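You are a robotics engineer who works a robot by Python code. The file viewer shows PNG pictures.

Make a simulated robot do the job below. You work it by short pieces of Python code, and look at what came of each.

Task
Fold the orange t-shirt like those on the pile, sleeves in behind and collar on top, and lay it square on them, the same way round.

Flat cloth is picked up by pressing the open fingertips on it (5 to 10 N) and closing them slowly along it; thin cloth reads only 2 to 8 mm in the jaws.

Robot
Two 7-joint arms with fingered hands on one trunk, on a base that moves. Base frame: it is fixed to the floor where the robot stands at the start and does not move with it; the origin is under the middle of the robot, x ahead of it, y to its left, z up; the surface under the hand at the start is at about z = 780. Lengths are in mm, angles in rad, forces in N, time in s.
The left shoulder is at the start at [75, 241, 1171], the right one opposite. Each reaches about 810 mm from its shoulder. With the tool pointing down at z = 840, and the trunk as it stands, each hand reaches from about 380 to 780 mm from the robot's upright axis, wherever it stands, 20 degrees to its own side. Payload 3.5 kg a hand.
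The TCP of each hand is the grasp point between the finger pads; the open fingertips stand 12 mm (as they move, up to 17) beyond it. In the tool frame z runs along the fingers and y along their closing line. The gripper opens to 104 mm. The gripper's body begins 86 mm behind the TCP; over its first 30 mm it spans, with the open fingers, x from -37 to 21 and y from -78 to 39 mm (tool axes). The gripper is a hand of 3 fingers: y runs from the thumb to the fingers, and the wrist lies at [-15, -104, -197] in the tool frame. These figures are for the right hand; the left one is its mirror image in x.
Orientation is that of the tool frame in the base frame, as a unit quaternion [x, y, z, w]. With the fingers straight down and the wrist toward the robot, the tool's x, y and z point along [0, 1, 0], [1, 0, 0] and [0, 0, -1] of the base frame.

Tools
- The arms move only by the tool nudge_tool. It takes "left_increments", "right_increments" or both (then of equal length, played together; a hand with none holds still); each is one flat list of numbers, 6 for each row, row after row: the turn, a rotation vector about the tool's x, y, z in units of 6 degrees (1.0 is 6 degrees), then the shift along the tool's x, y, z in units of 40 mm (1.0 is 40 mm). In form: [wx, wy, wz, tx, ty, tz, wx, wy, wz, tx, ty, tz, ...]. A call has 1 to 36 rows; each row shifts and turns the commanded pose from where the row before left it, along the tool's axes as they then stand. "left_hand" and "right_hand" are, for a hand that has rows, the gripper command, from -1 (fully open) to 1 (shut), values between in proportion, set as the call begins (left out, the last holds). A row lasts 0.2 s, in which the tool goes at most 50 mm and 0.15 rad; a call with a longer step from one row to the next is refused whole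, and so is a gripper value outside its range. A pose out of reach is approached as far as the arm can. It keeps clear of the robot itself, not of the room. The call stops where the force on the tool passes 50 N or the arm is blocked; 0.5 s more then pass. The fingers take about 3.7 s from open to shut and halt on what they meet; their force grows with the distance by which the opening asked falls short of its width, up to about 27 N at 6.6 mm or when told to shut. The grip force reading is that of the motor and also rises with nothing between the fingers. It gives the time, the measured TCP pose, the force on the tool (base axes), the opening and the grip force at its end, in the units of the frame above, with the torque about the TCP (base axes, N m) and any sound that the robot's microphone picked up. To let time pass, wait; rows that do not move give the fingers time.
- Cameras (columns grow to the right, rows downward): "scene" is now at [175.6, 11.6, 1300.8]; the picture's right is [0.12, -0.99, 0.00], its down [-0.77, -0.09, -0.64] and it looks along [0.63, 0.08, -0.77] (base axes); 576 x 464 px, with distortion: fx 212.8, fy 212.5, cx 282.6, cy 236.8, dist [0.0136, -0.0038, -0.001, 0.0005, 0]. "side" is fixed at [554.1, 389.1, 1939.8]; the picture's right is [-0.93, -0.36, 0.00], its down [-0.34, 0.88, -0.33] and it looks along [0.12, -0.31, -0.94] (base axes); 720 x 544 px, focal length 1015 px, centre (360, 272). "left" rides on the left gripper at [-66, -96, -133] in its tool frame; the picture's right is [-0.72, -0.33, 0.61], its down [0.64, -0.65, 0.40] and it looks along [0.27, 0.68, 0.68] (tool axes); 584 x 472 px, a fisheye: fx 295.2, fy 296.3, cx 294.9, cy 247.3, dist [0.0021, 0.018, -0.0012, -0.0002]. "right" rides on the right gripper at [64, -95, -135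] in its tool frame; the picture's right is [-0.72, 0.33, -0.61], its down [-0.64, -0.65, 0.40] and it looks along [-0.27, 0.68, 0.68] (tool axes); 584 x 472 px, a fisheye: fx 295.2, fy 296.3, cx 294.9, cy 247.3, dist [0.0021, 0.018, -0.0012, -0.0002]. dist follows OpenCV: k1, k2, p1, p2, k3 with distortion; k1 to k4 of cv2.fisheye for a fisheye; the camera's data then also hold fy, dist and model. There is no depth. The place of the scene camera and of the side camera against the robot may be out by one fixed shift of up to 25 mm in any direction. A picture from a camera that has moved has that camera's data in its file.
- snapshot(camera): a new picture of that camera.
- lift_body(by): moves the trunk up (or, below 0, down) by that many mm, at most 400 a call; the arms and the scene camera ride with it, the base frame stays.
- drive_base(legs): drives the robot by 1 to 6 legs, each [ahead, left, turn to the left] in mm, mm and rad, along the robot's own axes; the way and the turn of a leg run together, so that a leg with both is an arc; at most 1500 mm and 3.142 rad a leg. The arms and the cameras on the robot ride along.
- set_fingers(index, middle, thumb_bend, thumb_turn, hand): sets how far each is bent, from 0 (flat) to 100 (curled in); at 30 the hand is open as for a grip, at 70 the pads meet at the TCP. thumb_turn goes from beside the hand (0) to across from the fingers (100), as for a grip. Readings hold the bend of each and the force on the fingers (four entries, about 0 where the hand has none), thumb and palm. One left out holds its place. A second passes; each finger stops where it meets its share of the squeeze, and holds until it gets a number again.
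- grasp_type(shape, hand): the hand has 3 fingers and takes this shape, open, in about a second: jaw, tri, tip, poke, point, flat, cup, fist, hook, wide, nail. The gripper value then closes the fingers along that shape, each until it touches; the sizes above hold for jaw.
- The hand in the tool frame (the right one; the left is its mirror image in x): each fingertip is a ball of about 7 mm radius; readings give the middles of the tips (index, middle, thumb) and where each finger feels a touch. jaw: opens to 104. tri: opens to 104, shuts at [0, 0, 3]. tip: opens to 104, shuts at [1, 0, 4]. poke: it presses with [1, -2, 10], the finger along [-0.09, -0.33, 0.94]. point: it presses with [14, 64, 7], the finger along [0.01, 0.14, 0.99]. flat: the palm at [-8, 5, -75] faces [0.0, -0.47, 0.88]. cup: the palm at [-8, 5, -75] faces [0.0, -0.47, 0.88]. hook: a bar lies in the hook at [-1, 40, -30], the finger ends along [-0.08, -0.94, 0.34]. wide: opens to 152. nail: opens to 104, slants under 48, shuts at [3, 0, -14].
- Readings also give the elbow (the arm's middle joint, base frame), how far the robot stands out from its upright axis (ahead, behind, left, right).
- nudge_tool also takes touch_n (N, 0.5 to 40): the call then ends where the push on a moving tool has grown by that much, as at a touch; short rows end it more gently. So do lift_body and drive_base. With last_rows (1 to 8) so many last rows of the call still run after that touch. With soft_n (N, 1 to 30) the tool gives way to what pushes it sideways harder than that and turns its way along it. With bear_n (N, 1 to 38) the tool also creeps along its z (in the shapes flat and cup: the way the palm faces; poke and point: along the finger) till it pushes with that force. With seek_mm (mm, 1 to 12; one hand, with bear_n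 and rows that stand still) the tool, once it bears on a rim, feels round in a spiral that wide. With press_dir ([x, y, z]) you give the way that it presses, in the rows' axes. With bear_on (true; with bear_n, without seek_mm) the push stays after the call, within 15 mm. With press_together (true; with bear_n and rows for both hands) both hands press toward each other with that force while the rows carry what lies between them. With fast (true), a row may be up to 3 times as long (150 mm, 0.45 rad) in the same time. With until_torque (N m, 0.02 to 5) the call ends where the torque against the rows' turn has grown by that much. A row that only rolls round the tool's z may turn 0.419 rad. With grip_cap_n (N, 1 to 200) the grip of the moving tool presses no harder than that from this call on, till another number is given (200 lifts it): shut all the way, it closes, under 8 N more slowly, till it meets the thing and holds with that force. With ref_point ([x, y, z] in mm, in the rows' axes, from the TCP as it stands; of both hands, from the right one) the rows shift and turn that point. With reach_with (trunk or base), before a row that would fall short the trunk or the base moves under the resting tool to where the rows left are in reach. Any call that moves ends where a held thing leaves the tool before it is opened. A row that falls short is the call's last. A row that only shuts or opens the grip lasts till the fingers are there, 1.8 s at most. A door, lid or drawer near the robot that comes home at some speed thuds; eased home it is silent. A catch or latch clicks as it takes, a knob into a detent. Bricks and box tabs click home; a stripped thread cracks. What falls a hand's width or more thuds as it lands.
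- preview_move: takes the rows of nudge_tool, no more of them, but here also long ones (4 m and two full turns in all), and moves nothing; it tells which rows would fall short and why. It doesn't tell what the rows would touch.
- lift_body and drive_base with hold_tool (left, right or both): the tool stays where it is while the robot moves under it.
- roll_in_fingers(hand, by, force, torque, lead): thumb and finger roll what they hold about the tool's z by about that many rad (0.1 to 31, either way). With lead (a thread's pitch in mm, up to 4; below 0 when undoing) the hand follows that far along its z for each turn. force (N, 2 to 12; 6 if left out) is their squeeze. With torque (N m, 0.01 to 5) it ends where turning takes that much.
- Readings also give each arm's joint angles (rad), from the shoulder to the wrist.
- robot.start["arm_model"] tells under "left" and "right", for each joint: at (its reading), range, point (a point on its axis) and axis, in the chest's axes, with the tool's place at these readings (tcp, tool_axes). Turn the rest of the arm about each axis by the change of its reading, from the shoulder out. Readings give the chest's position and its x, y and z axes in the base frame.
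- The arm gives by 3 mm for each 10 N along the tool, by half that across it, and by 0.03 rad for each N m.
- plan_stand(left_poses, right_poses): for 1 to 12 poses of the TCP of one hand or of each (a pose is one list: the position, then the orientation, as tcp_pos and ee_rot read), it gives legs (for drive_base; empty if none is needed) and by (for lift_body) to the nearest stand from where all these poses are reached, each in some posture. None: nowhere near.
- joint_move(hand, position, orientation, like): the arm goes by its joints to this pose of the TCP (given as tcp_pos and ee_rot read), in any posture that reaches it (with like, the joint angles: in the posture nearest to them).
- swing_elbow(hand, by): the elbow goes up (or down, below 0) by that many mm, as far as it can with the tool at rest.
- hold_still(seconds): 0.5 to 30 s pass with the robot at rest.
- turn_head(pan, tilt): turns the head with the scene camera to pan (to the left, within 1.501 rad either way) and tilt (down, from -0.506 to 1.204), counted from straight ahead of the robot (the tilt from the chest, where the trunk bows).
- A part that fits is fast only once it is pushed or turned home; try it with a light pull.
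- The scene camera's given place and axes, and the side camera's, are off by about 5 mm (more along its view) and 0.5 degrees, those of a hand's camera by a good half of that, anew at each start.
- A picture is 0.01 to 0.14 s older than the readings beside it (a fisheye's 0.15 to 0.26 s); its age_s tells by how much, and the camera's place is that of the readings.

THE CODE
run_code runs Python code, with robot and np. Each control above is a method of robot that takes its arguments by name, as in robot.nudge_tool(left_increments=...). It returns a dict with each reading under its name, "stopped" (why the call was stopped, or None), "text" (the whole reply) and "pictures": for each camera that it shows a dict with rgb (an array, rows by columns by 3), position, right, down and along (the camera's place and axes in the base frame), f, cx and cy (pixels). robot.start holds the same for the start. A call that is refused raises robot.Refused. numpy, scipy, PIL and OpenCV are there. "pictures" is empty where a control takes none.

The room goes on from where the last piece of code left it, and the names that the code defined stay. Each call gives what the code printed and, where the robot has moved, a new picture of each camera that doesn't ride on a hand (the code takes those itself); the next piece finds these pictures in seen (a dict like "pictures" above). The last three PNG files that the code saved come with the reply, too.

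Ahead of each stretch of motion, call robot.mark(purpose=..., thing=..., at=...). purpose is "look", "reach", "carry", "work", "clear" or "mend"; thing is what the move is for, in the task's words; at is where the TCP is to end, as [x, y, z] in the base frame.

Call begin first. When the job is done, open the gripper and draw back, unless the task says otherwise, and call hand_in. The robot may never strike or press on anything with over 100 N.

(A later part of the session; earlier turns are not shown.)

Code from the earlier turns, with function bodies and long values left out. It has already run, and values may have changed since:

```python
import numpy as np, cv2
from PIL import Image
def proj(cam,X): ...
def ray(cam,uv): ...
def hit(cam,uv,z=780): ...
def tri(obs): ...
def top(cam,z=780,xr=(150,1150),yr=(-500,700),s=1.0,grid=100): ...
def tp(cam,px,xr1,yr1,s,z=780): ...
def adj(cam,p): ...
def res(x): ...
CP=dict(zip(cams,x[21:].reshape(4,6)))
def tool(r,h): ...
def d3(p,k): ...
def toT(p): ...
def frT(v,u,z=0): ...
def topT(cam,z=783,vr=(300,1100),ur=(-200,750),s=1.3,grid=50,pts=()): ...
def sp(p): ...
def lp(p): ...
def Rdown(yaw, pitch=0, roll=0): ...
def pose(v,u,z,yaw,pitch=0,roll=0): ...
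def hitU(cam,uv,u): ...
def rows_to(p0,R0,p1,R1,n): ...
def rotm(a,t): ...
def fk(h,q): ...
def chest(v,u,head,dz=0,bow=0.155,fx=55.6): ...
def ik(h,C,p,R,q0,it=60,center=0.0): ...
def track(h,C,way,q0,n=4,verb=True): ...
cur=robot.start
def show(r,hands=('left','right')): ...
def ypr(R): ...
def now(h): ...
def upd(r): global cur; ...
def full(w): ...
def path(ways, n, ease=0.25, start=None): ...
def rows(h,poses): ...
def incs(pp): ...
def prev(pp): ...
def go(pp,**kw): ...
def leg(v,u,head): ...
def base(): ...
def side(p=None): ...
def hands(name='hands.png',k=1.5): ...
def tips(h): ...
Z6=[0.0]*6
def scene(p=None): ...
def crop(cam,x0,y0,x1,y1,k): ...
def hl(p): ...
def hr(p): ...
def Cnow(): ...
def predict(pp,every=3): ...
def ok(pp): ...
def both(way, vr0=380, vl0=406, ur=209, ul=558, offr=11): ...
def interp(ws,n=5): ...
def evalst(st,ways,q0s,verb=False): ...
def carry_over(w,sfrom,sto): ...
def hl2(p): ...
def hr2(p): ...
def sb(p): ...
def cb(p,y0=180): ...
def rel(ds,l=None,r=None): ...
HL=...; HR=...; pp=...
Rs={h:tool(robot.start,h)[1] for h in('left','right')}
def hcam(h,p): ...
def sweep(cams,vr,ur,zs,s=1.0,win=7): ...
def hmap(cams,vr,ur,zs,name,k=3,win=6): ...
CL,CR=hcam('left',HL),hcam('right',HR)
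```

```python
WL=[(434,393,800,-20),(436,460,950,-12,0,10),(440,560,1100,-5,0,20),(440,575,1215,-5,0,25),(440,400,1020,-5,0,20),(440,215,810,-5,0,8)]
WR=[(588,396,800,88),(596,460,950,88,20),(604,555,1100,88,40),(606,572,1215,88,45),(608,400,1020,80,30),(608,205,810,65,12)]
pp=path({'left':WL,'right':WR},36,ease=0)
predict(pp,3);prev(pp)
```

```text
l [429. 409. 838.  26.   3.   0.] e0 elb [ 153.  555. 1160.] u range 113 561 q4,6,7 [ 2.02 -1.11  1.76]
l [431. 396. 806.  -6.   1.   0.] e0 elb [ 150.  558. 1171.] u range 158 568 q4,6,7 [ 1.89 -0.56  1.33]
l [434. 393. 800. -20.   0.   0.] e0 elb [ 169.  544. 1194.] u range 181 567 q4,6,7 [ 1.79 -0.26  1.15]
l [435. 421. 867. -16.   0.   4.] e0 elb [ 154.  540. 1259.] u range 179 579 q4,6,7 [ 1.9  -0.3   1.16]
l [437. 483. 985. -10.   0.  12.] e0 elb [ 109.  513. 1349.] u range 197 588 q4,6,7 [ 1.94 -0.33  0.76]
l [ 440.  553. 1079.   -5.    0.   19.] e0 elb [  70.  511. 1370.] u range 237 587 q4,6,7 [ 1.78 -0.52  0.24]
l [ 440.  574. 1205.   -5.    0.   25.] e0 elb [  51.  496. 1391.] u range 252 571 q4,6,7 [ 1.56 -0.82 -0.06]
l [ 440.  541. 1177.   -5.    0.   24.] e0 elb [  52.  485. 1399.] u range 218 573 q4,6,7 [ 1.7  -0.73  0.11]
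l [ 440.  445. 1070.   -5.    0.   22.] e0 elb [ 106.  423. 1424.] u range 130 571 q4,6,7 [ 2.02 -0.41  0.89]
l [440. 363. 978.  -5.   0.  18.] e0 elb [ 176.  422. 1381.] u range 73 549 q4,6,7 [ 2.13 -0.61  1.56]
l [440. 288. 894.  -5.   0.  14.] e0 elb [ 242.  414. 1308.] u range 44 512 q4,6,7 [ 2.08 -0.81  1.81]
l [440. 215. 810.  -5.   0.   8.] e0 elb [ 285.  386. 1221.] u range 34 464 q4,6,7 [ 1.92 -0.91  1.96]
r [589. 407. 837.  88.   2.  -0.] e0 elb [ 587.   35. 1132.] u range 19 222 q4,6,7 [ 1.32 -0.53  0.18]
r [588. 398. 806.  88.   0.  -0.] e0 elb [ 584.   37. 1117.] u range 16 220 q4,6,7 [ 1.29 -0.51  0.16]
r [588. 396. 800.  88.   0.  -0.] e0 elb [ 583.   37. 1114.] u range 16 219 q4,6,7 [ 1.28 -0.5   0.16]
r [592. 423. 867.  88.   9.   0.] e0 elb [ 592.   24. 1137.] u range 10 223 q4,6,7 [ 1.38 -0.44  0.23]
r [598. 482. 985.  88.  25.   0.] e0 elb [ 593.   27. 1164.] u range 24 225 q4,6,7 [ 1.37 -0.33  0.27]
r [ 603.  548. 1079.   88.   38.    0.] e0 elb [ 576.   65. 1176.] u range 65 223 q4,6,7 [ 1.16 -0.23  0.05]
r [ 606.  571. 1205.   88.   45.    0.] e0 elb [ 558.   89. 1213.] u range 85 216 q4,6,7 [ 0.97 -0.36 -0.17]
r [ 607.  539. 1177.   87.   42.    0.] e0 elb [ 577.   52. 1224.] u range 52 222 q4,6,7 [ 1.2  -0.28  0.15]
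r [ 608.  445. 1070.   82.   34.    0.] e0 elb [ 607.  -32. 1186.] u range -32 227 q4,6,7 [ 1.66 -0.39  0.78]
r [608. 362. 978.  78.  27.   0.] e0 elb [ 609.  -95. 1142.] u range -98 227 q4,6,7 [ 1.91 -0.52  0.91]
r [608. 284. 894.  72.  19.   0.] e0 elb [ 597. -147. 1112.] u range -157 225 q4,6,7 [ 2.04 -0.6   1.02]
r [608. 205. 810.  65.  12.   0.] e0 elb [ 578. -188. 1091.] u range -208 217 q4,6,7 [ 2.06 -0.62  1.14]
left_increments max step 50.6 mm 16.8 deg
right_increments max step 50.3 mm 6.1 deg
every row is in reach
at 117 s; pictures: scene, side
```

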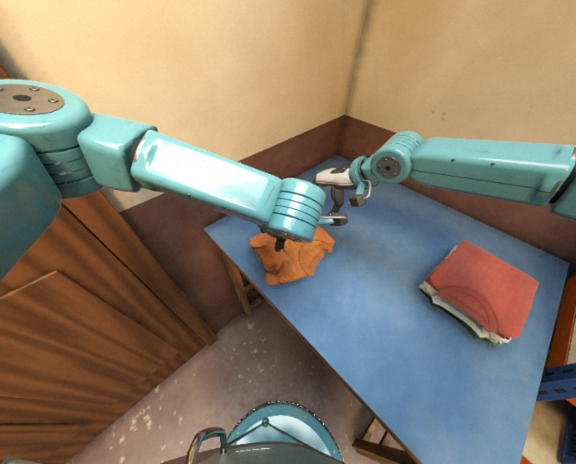

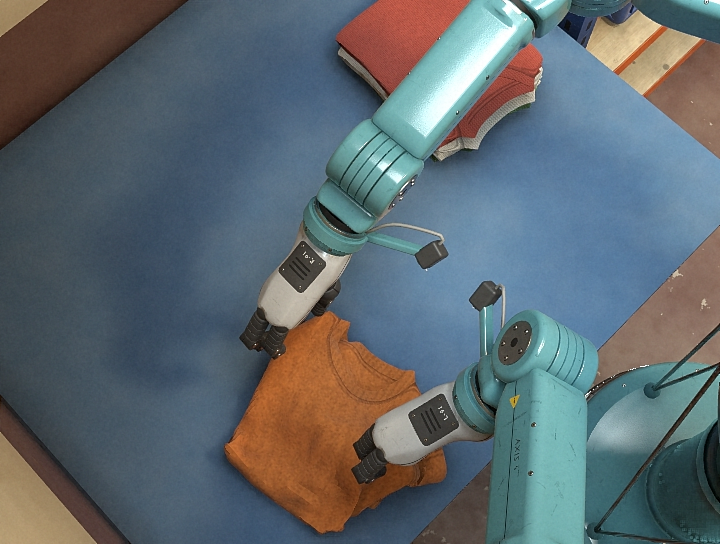

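```python
robot.mark(purpose='mend',thing='orange t-shirt: take it by the shoulders',at=[float(a) for a in frT(588,396,797)])
pp=path({'left':[(428,410,880,20,1,0),(434,393,822,-19,0,0)],'right':[(589,408,880,88,2),(588,396,830,88,0)]},15,ease=0.2)
prev(pp)
if ok(pp):
    r=go(pp,left_hand=0.23,right_hand=0.42)
    HL,HR=hands(k=1.6);S=side()
    CL,CR=hcam('left',HL),hcam('right',HR)
    a=topT(CL,797,vr=(360,520),ur=(320,480),s=4.5,grid=20,pts=tips('left'))
    b=topT(CR,808,vr=(500,660),ur=(320,480),s=4.5,grid=20,pts=tips('right'))
    Image.fromarray(np.hstack([a,b])).save('chk.png')
```

```text
left_increments max step 12.3 mm 7.1 deg
right_increments max step 10.2 mm 0.5 deg
every row is in reach
t 120.5 stopped None
  left [434.4 393.5 821.9] ypr [-18.9   0.1   0.3] F [-0.4, -0.2, 0.6] w 40.8 gf 0.0 elb [ 153.  555. 1193.] q [ 1.87  0.42 -2.29  1.83  0.88 -0.35  0.9 ]
  right [588.1 395.8 830.4] ypr [88.2  0.2  0.1] F [-0.7, 1.0, 1.2] w 29.6 gf 0.0 elb [ 589.   29. 1130.] q [ 1.61  0.42 -1.89  1.35  1.43 -0.55  0.18]
at 121 s; pictures: scene, side, hands.png, chk.png
```

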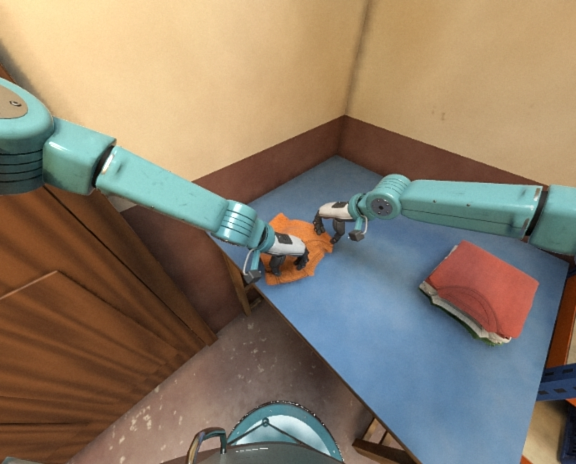

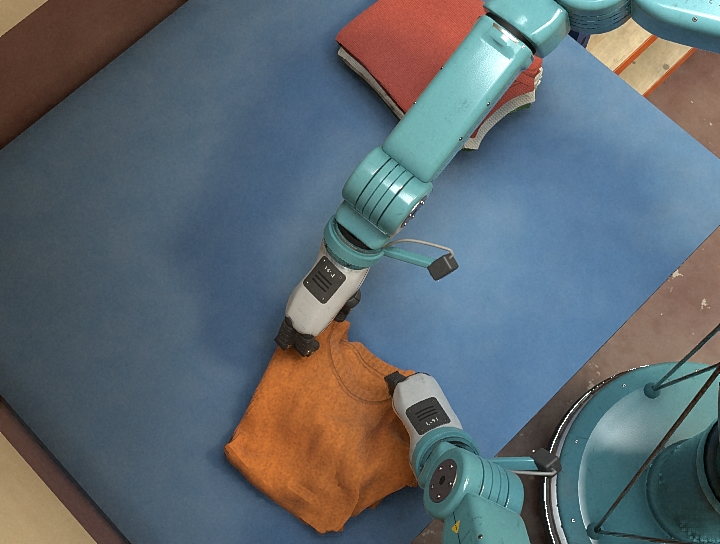

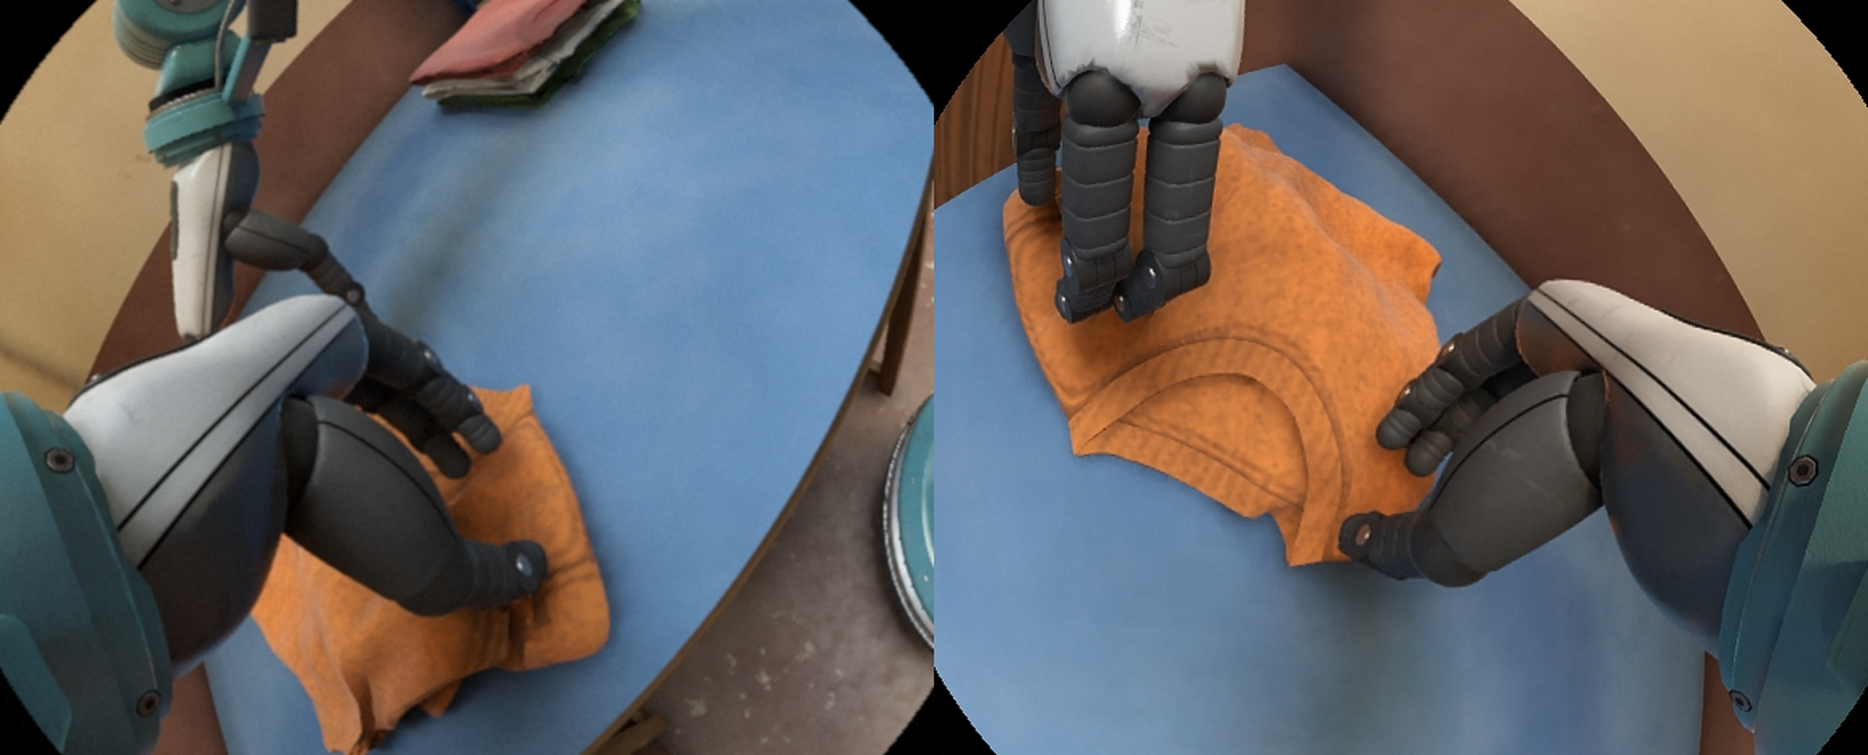

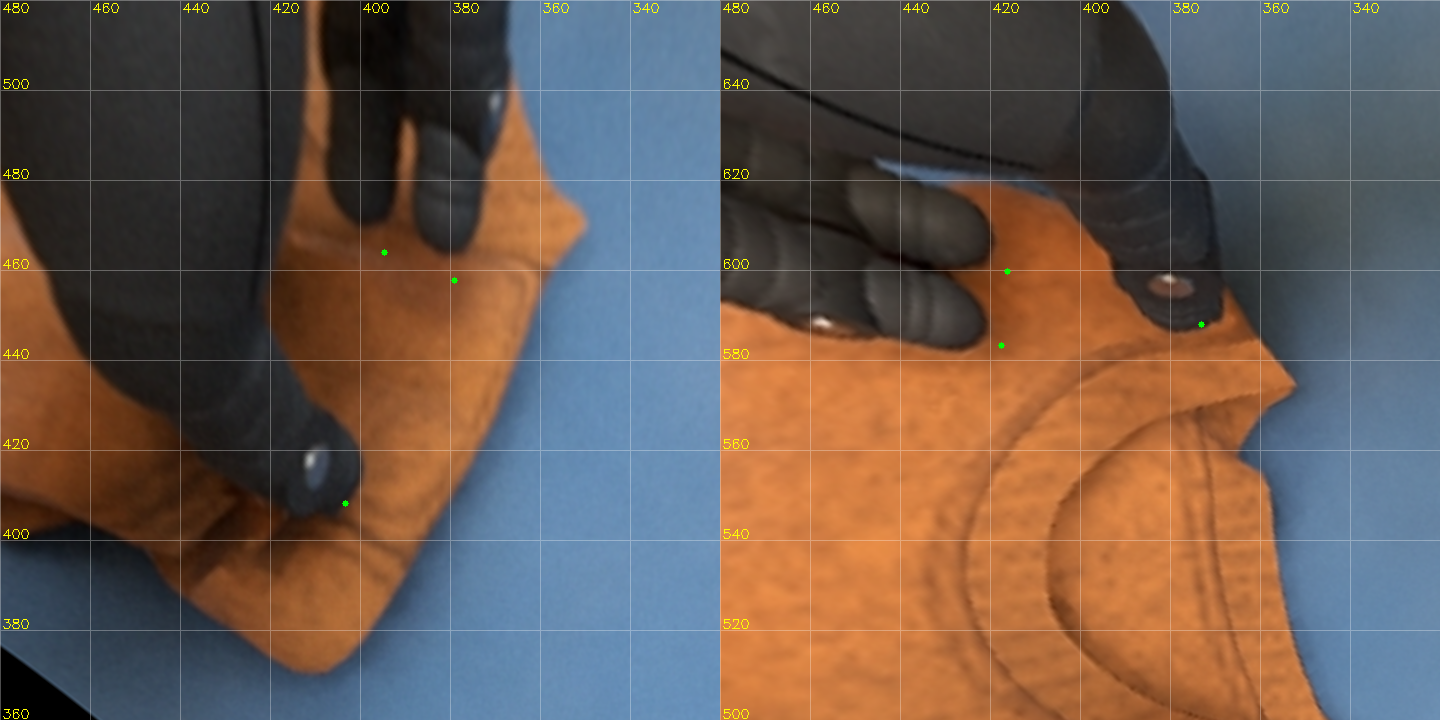

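```python
pp=path({'left':[(430,393,798,-19)],'right':[(587,395,801,88)]},5)
r=go(pp)
def press(n=6.0,hs=('left','right')):
    for k in range(4):
        r=upd(robot.nudge_tool(**{h+'_increments':Z6*(4 if k==0 else 3) for h in hs},bear_n=n))
        if all(r[h+'_wrist_force'][2]>n-1.3 for h in hs): break
    show(r);return r
def shut(n=6.0,hs=('left','right'),rows_=10):
    r=upd(robot.nudge_tool(**{h+'_increments':Z6*rows_ for h in hs},bear_n=n,**{h+'_hand':1 for h in hs}));show(r);gaps();return r
def gaps():
    for h in('left','right'):
        t=np.array(cur[h+'_fingertips']);print(' ',h,t.tolist(),'gaps',(np.linalg.norm(t[:2]-t[2],axis=1)-14).round(1))
r=press(6);r=shut(6,rows_=8)
HL,HR=hands(k=1.6)
```

```text
t 121.9 stopped None
  left [429.8 392.  798.2] ypr [-18.9  -0.2  -0.3] F [0.2, 0.0, 0.1] w 40.8 gf 0.0 elb [ 152.  556. 1171.] q [ 1.79  0.43 -2.27  1.8   0.83 -0.35  0.91]
  right [586.2 395.4 801.9] ypr [87.6 -0.3 -0.1] F [-0.1, -0.1, 3.4] w 28.9 gf 0.1 elb [ 584.   36. 1113.] q [ 1.56  0.39 -1.89  1.29  1.4  -0.52  0.19]
t 123.4 stopped None
  left [429.7 391.5 793.5] ypr [-18.8   0.   -0.3] F [0.2, -0.4, 5.8] w 39.1 gf 0.0 elb [ 151.  556. 1165.] q [ 1.77  0.43 -2.26  1.79  0.81 -0.36  0.91]
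  right [586.1 395.7 800.7] ypr [87.7 -0.1 -0.1] F [-1.0, -0.1, 4.8] w 29.2 gf 0.1 elb [ 583.   37. 1112.] q [ 1.55  0.39 -1.89  1.29  1.4  -0.52  0.18]
t 127.3 stopped None
  left [430.5 391.6 793.4] ypr [-18.9   0.   -0.3] F [1.0, -0.6, 5.6] w 0.0 gf 27.0 elb [ 152.  556. 1166.] q [ 1.77  0.43 -2.27  1.78  0.81 -0.35  0.9 ]
  right [586.  394.8 794.4] ypr [87.7 -0.3 -0.1] F [-0.9, -0.8, 6.0] w 0.0 gf 27.3 elb [ 582.   37. 1108.] q [ 1.54  0.38 -1.89  1.27  1.4  -0.51  0.18]
  left [[-6.9, 4.1, 5.2], [11.8, 4.8, 3.0], [0.5, -8.5, 3.4]] gaps [0.7 3.5]
  right [[6.4, -1.9, 2.2], [-9.4, -1.7, 2.7], [-1.7, -2.2, 2.7]] gaps [-5.9 -6.3]
at 127 s; pictures: scene, side, hands.png
```

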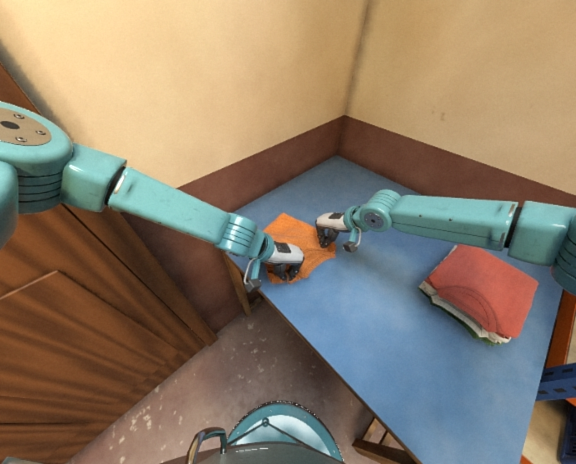

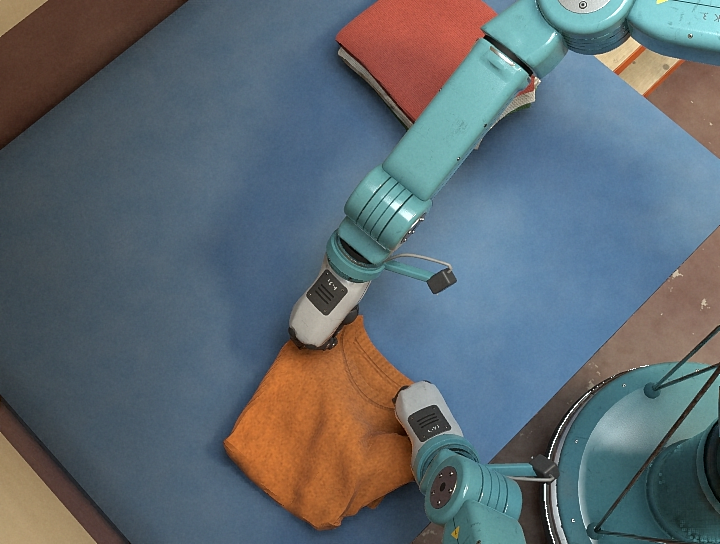

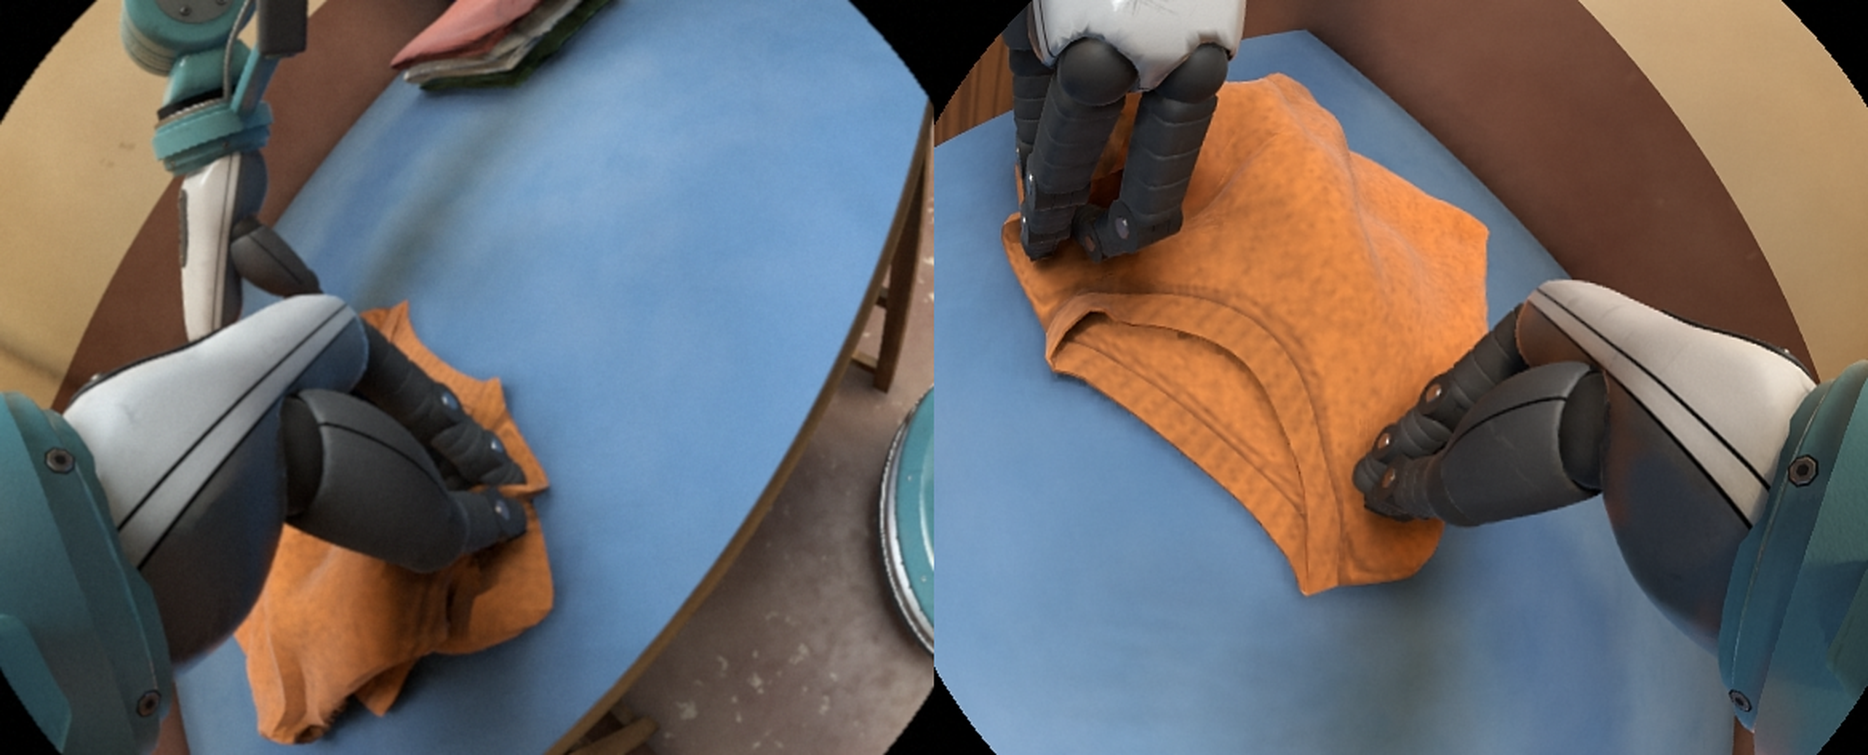

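```python
pp=path({'right':[(586,392,812,88),(587,379,816,88)]},5)
r=go(pp,right_hand=0.46)
HL,HR=hands(k=1.6);CR=hcam('right',HR);S=side()
a=topT(CR,790,vr=(500,660),ur=(310,470),s=4.5,grid=20,pts=tips('right'))
b=topT(S,790,vr=(500,660),ur=(310,470),s=4.5,grid=20,pts=tips('right'))
Image.fromarray(np.hstack([a,b])).save('chk.png')
```

```text
t 128.8 stopped None
  left [430.5 391.6 793.4] ypr [-18.9   0.   -0.3] F [0.3, -0.4, 6.1] w 0.0 gf 26.7 elb [ 152.  556. 1166.] q [ 1.78  0.43 -2.27  1.78  0.81 -0.35  0.9 ]
  right [588.3 378.7 813.8] ypr [88.1  0.   0.4] F [-0.8, 0.6, 0.3] w 27.9 gf 0.0 elb [ 592.   16. 1120.] q [ 1.58  0.46 -1.88  1.38  1.38 -0.54  0.2 ]
at 129 s; pictures: scene, side, hands.png, chk.png
```

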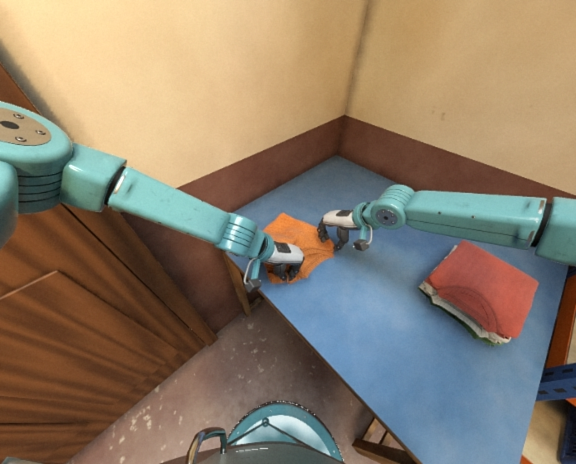

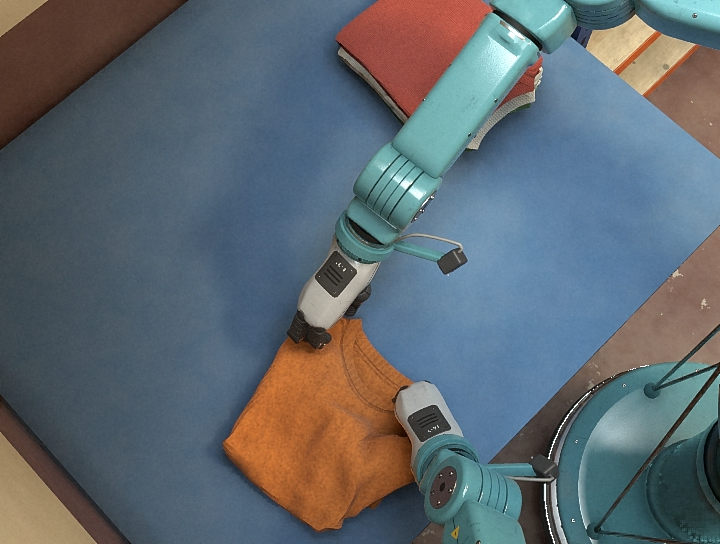

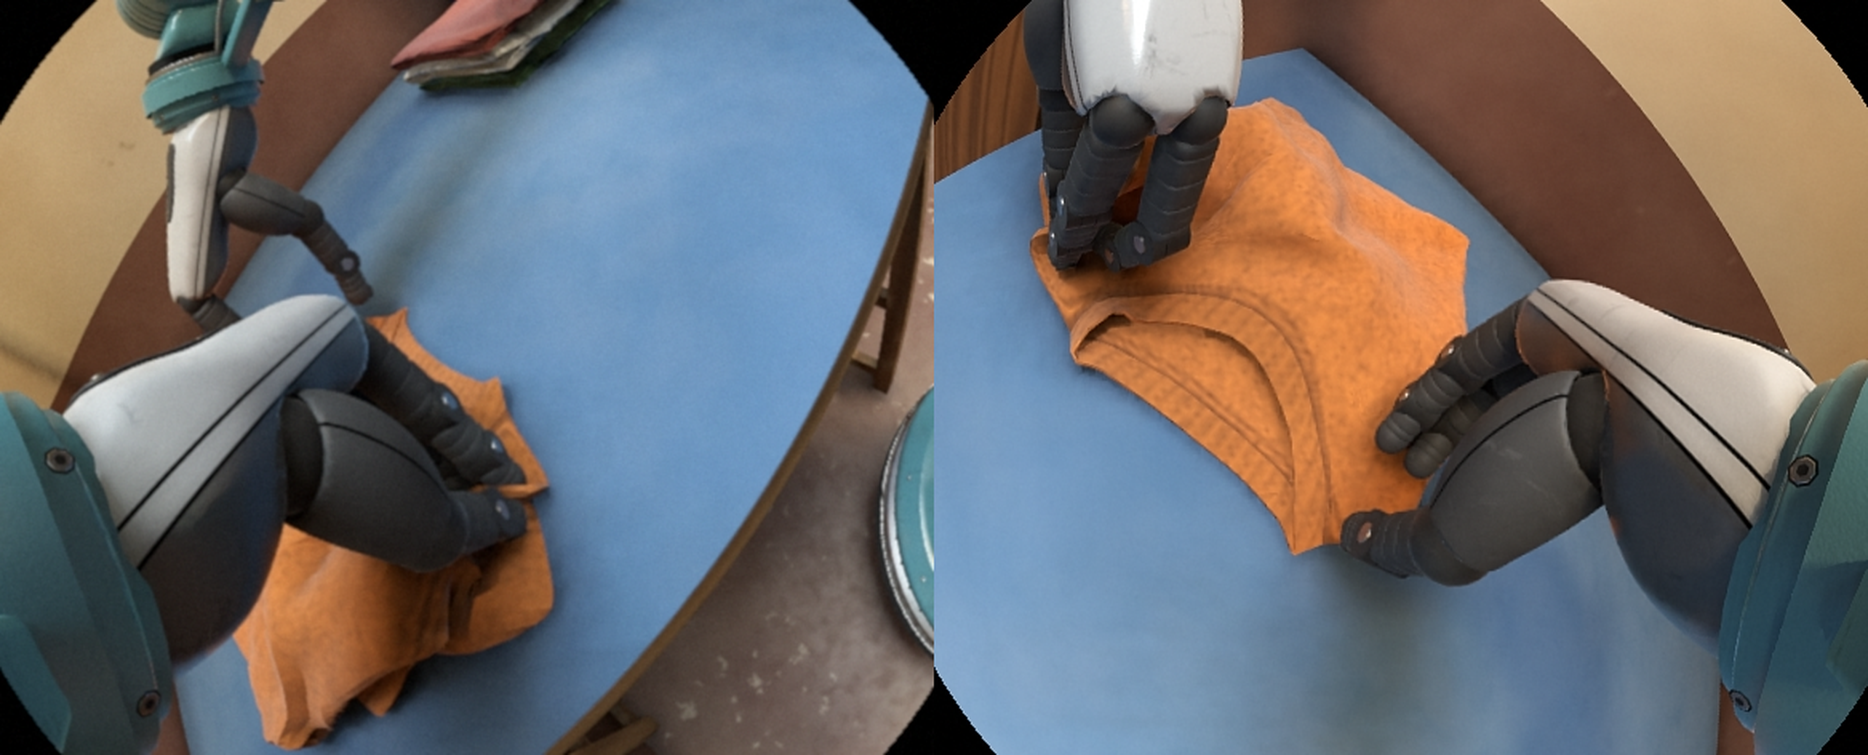

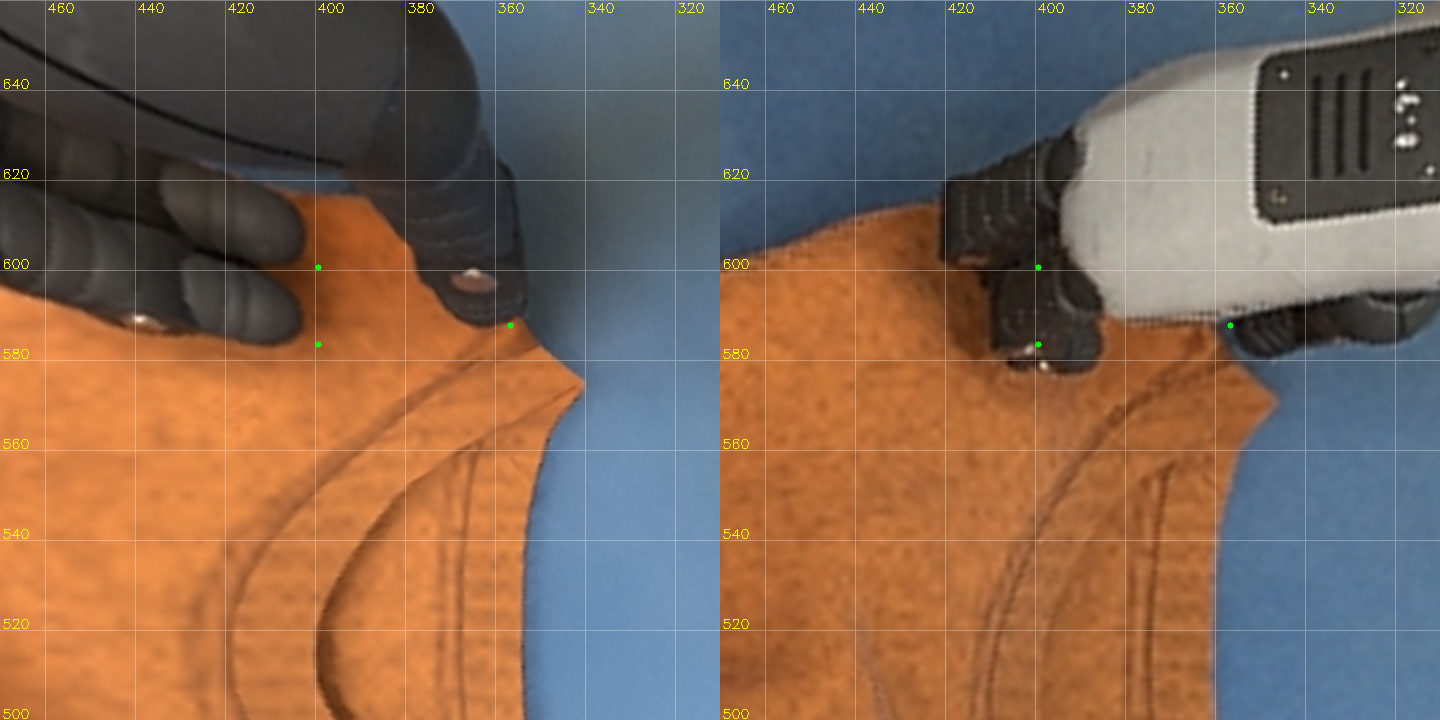

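```python
pp=path({'right':[(581,385,799,88,2)]},4)
r=go(pp)
r=press(6.5,('right',))
if now('right')[2]<797.5: r=shut(6.5,('right',),7)
HL,HR=hands(k=1.6)
```

```text
t 130.1 stopped None
  left [430.5 391.6 793.4] ypr [-18.9   0.   -0.3] F [0.3, -0.3, 6.4] w 0.0 gf 26.8 elb [ 152.  556. 1166.] q [ 1.78  0.43 -2.27  1.78  0.81 -0.35  0.9 ]
  right [580.4 384.9 799.3] ypr [88.1  2.2 -0.3] F [0.6, -0.2, 1.1] w 27.9 gf 0.0 elb [ 589.   18. 1108.] q [ 1.54  0.45 -1.88  1.38  1.27 -0.48  0.28]
t 133.6 stopped None
  left [430.1 391.6 793.4] ypr [-18.9   0.   -0.3] F [0.3, 0.1, 5.3] w 0.0 gf 27.2 elb [ 152.  556. 1166.] q [ 1.77  0.43 -2.27  1.78  0.81 -0.35  0.9 ]
  right [580.4 386.1 795.9] ypr [88.2  2.7 -0.3] F [-0.5, -2.3, 7.5] w 27.5 gf 0.0 elb [ 588.   19. 1105.] q [ 1.52  0.45 -1.88  1.37  1.26 -0.47  0.27]
t 136.6 stopped None
  left [430.1 391.5 793.3] ypr [-18.9   0.   -0.3] F [0.0, -0.2, 5.6] w 0.0 gf 26.4 elb [ 152.  556. 1166.] q [ 1.77  0.43 -2.27  1.78  0.81 -0.35  0.9 ]
  right [579.9 385.1 793.1] ypr [88.2  2.2 -0.3] F [-1.0, -0.9, 6.4] w 0.0 gf 26.4 elb [ 588.   20. 1104.] q [ 1.52  0.44 -1.88  1.37  1.26 -0.48  0.27]
  left [[-7.0, 3.9, 4.5], [11.8, 4.8, 3.0], [0.8, -9.6, 2.6]] gaps [1.7 4.1]
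  right [[5.5, -1.3, 3.0], [-10.9, 0.5, 3.4], [-1.3, -3.3, 1.7]] gaps [-6.8 -3.5]
at 137 s; pictures: scene, side, hands.png
```

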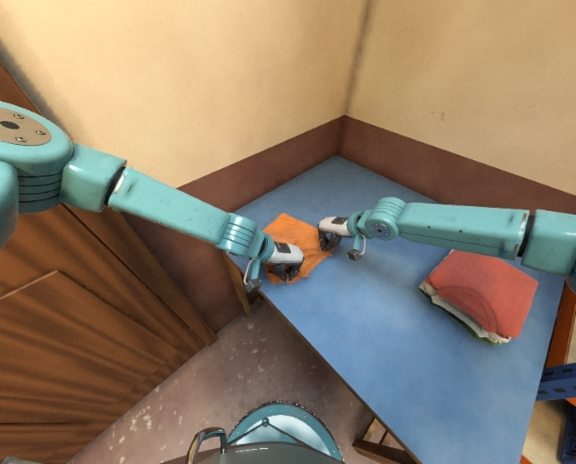

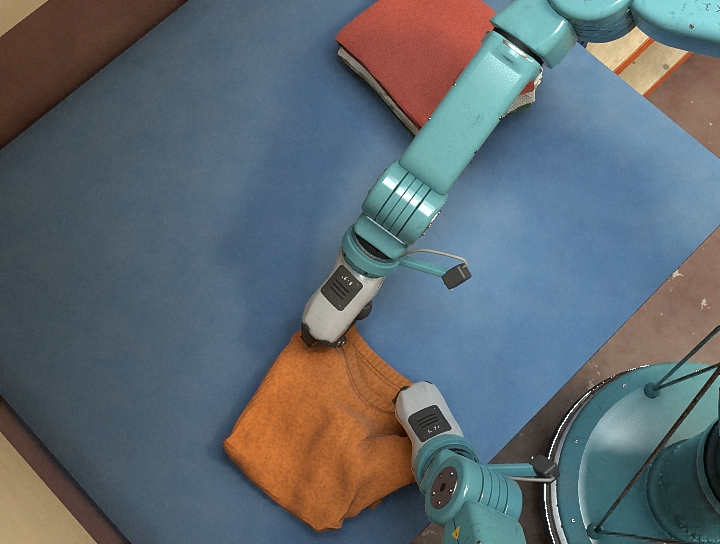

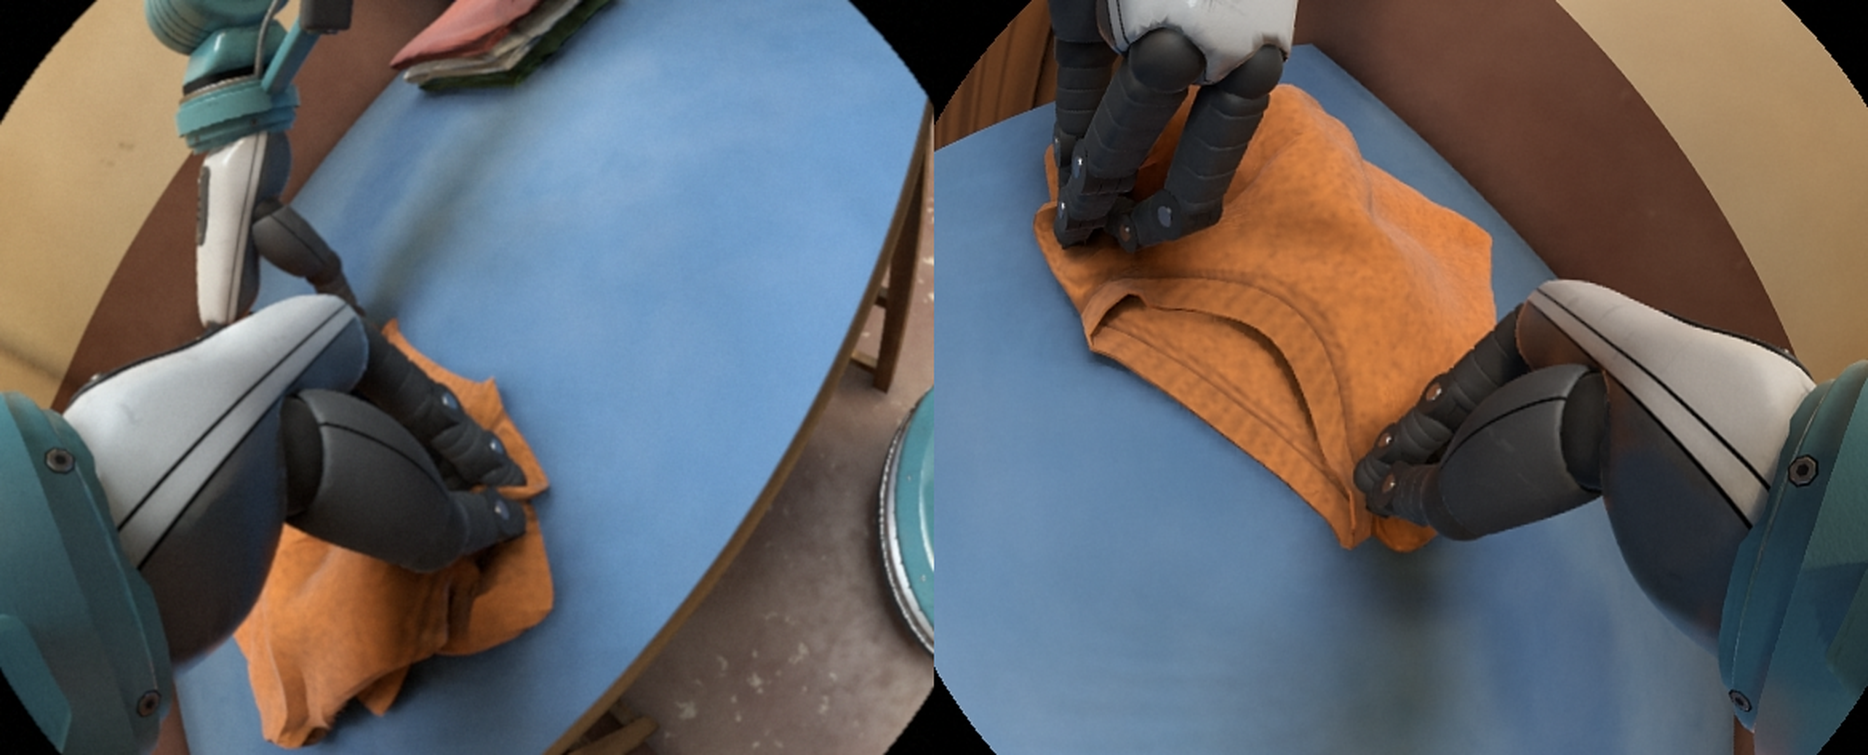

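```python
robot.mark(purpose='mend',thing='orange t-shirt: hang it by the shoulders and spread it flat',at=[float(a) for a in frT(600,205,810)])
l0,r0=now('left'),now('right')
pp=path({'left':[l0+[1,8,60,2,0,2]],'right':[r0+[3,10,60,0,6,0]]},7)
r=go(pp);gaps()
HL,HR=hands(k=1.6)
```

```text
t 138.5 stopped None
  left [430.5 399.6 850.2] ypr [-17.2  -0.3   1.5] F [0.0, -0.2, -0.4] w 0.0 gf 27.3 elb [ 142.  559. 1212.] q [ 1.94  0.46 -2.27  1.9   0.93 -0.42  0.89]
  right [583.4 395.2 849.8] ypr [88.1  8.  -0.4] F [-0.9, -0.2, 0.0] w 0.0 gf 3.1 elb [ 5.970e+02 -1.000e+00  1.123e+03] q [ 1.58  0.52 -1.81  1.49  1.21 -0.48  0.33]
  left [[-7.0, 3.9, 4.5], [12.2, 2.3, 1.5], [0.8, -9.6, 2.6]] gaps [1.7 2.5]
  right [[6.0, 0.6, 3.6], [-10.5, 3.4, 3.1], [-2.2, -6.6, 2.7]] gaps [-3.1 -1. ]
at 139 s; pictures: scene, side, hands.png
```

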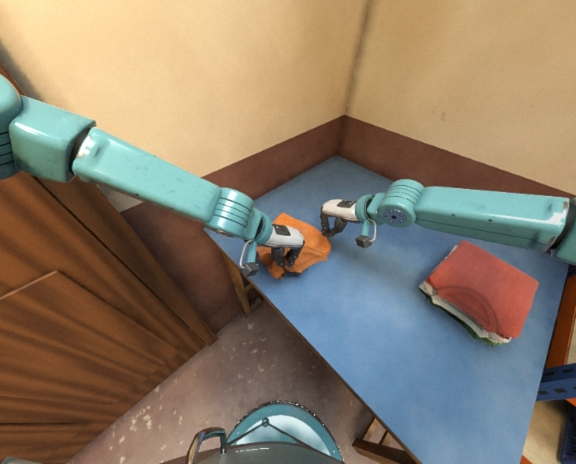

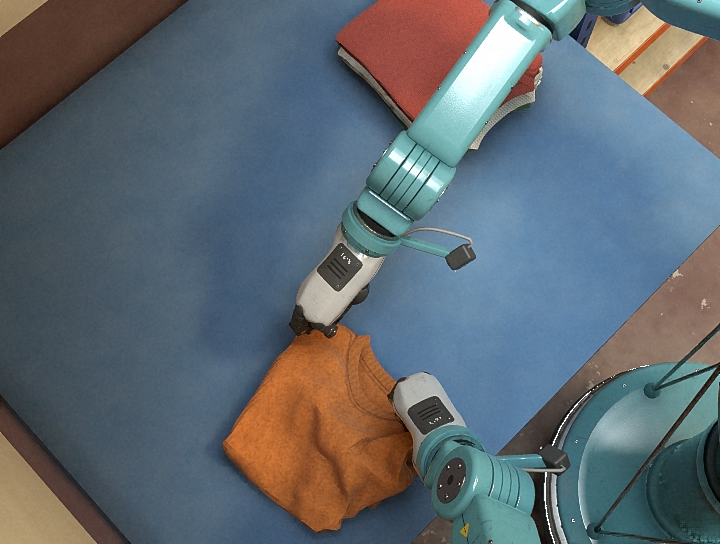

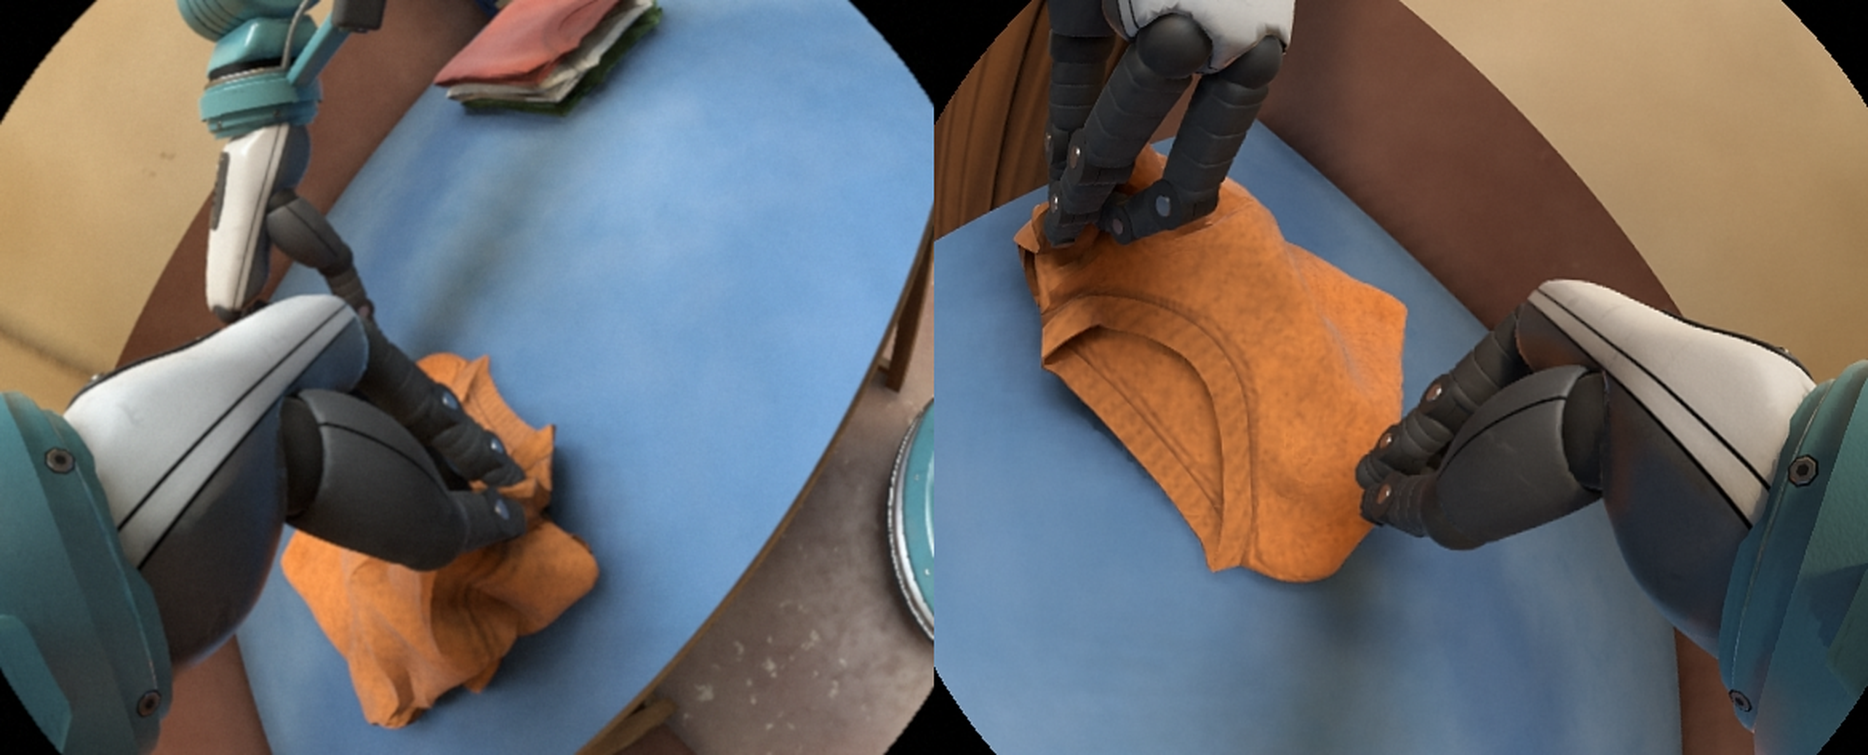

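```python
pp=path({'left':[(436,440,950,-12,0,10),(440,470,1045,-8,0,18)],'right':[(600,385,915,88,12),(615,400,960,88,18)]},12)
prev(pp);predict(pp,12)
if ok(pp):
    r=go(pp,right_hand=-0.5)
    HL,HR=hands(k=1.6);S=side();SC=scene()
    Image.fromarray(np.hstack([crop(S,150,230,570,544,2.3)[:720],crop(SC,220,150,400,310,4.5)[:720]])).save('b.png')
```

```text
left_increments max step 21.0 mm 1.9 deg
right_increments max step 13.9 mm 1.3 deg
every row is in reach
l [ 440.  470. 1045.   -8.    0.   18.] e0 elb [  87.  524. 1348.] u range 165 581 q4,6,7 [ 1.98 -0.66  0.68]
r [615. 400. 960.  88.  18.   0.] e0 elb [ 608.  -36. 1161.] u range -40 224 q4,6,7 [ 1.57 -0.45  0.18]
t 143.9 stopped None
  left [ 439.   470.5 1045.1] ypr [-7.9  0.2 17.9] F [0.0, 0.2, -1.4] w 0.0 gf 26.5 elb [  82.  545. 1319.] q [ 2.37  0.56 -2.12  1.99  1.34 -0.79  0.64]
  right [614.9 400.  960.2] ypr [88.  18.   0.3] F [0.0, 0.4, -0.3] w 77.5 gf 0.1 elb [ 608.  -37. 1161.] q [ 1.7   0.65 -1.72  1.57  1.42 -0.45  0.17]
at 145 s; pictures: scene, side, hands.png, b.png
```

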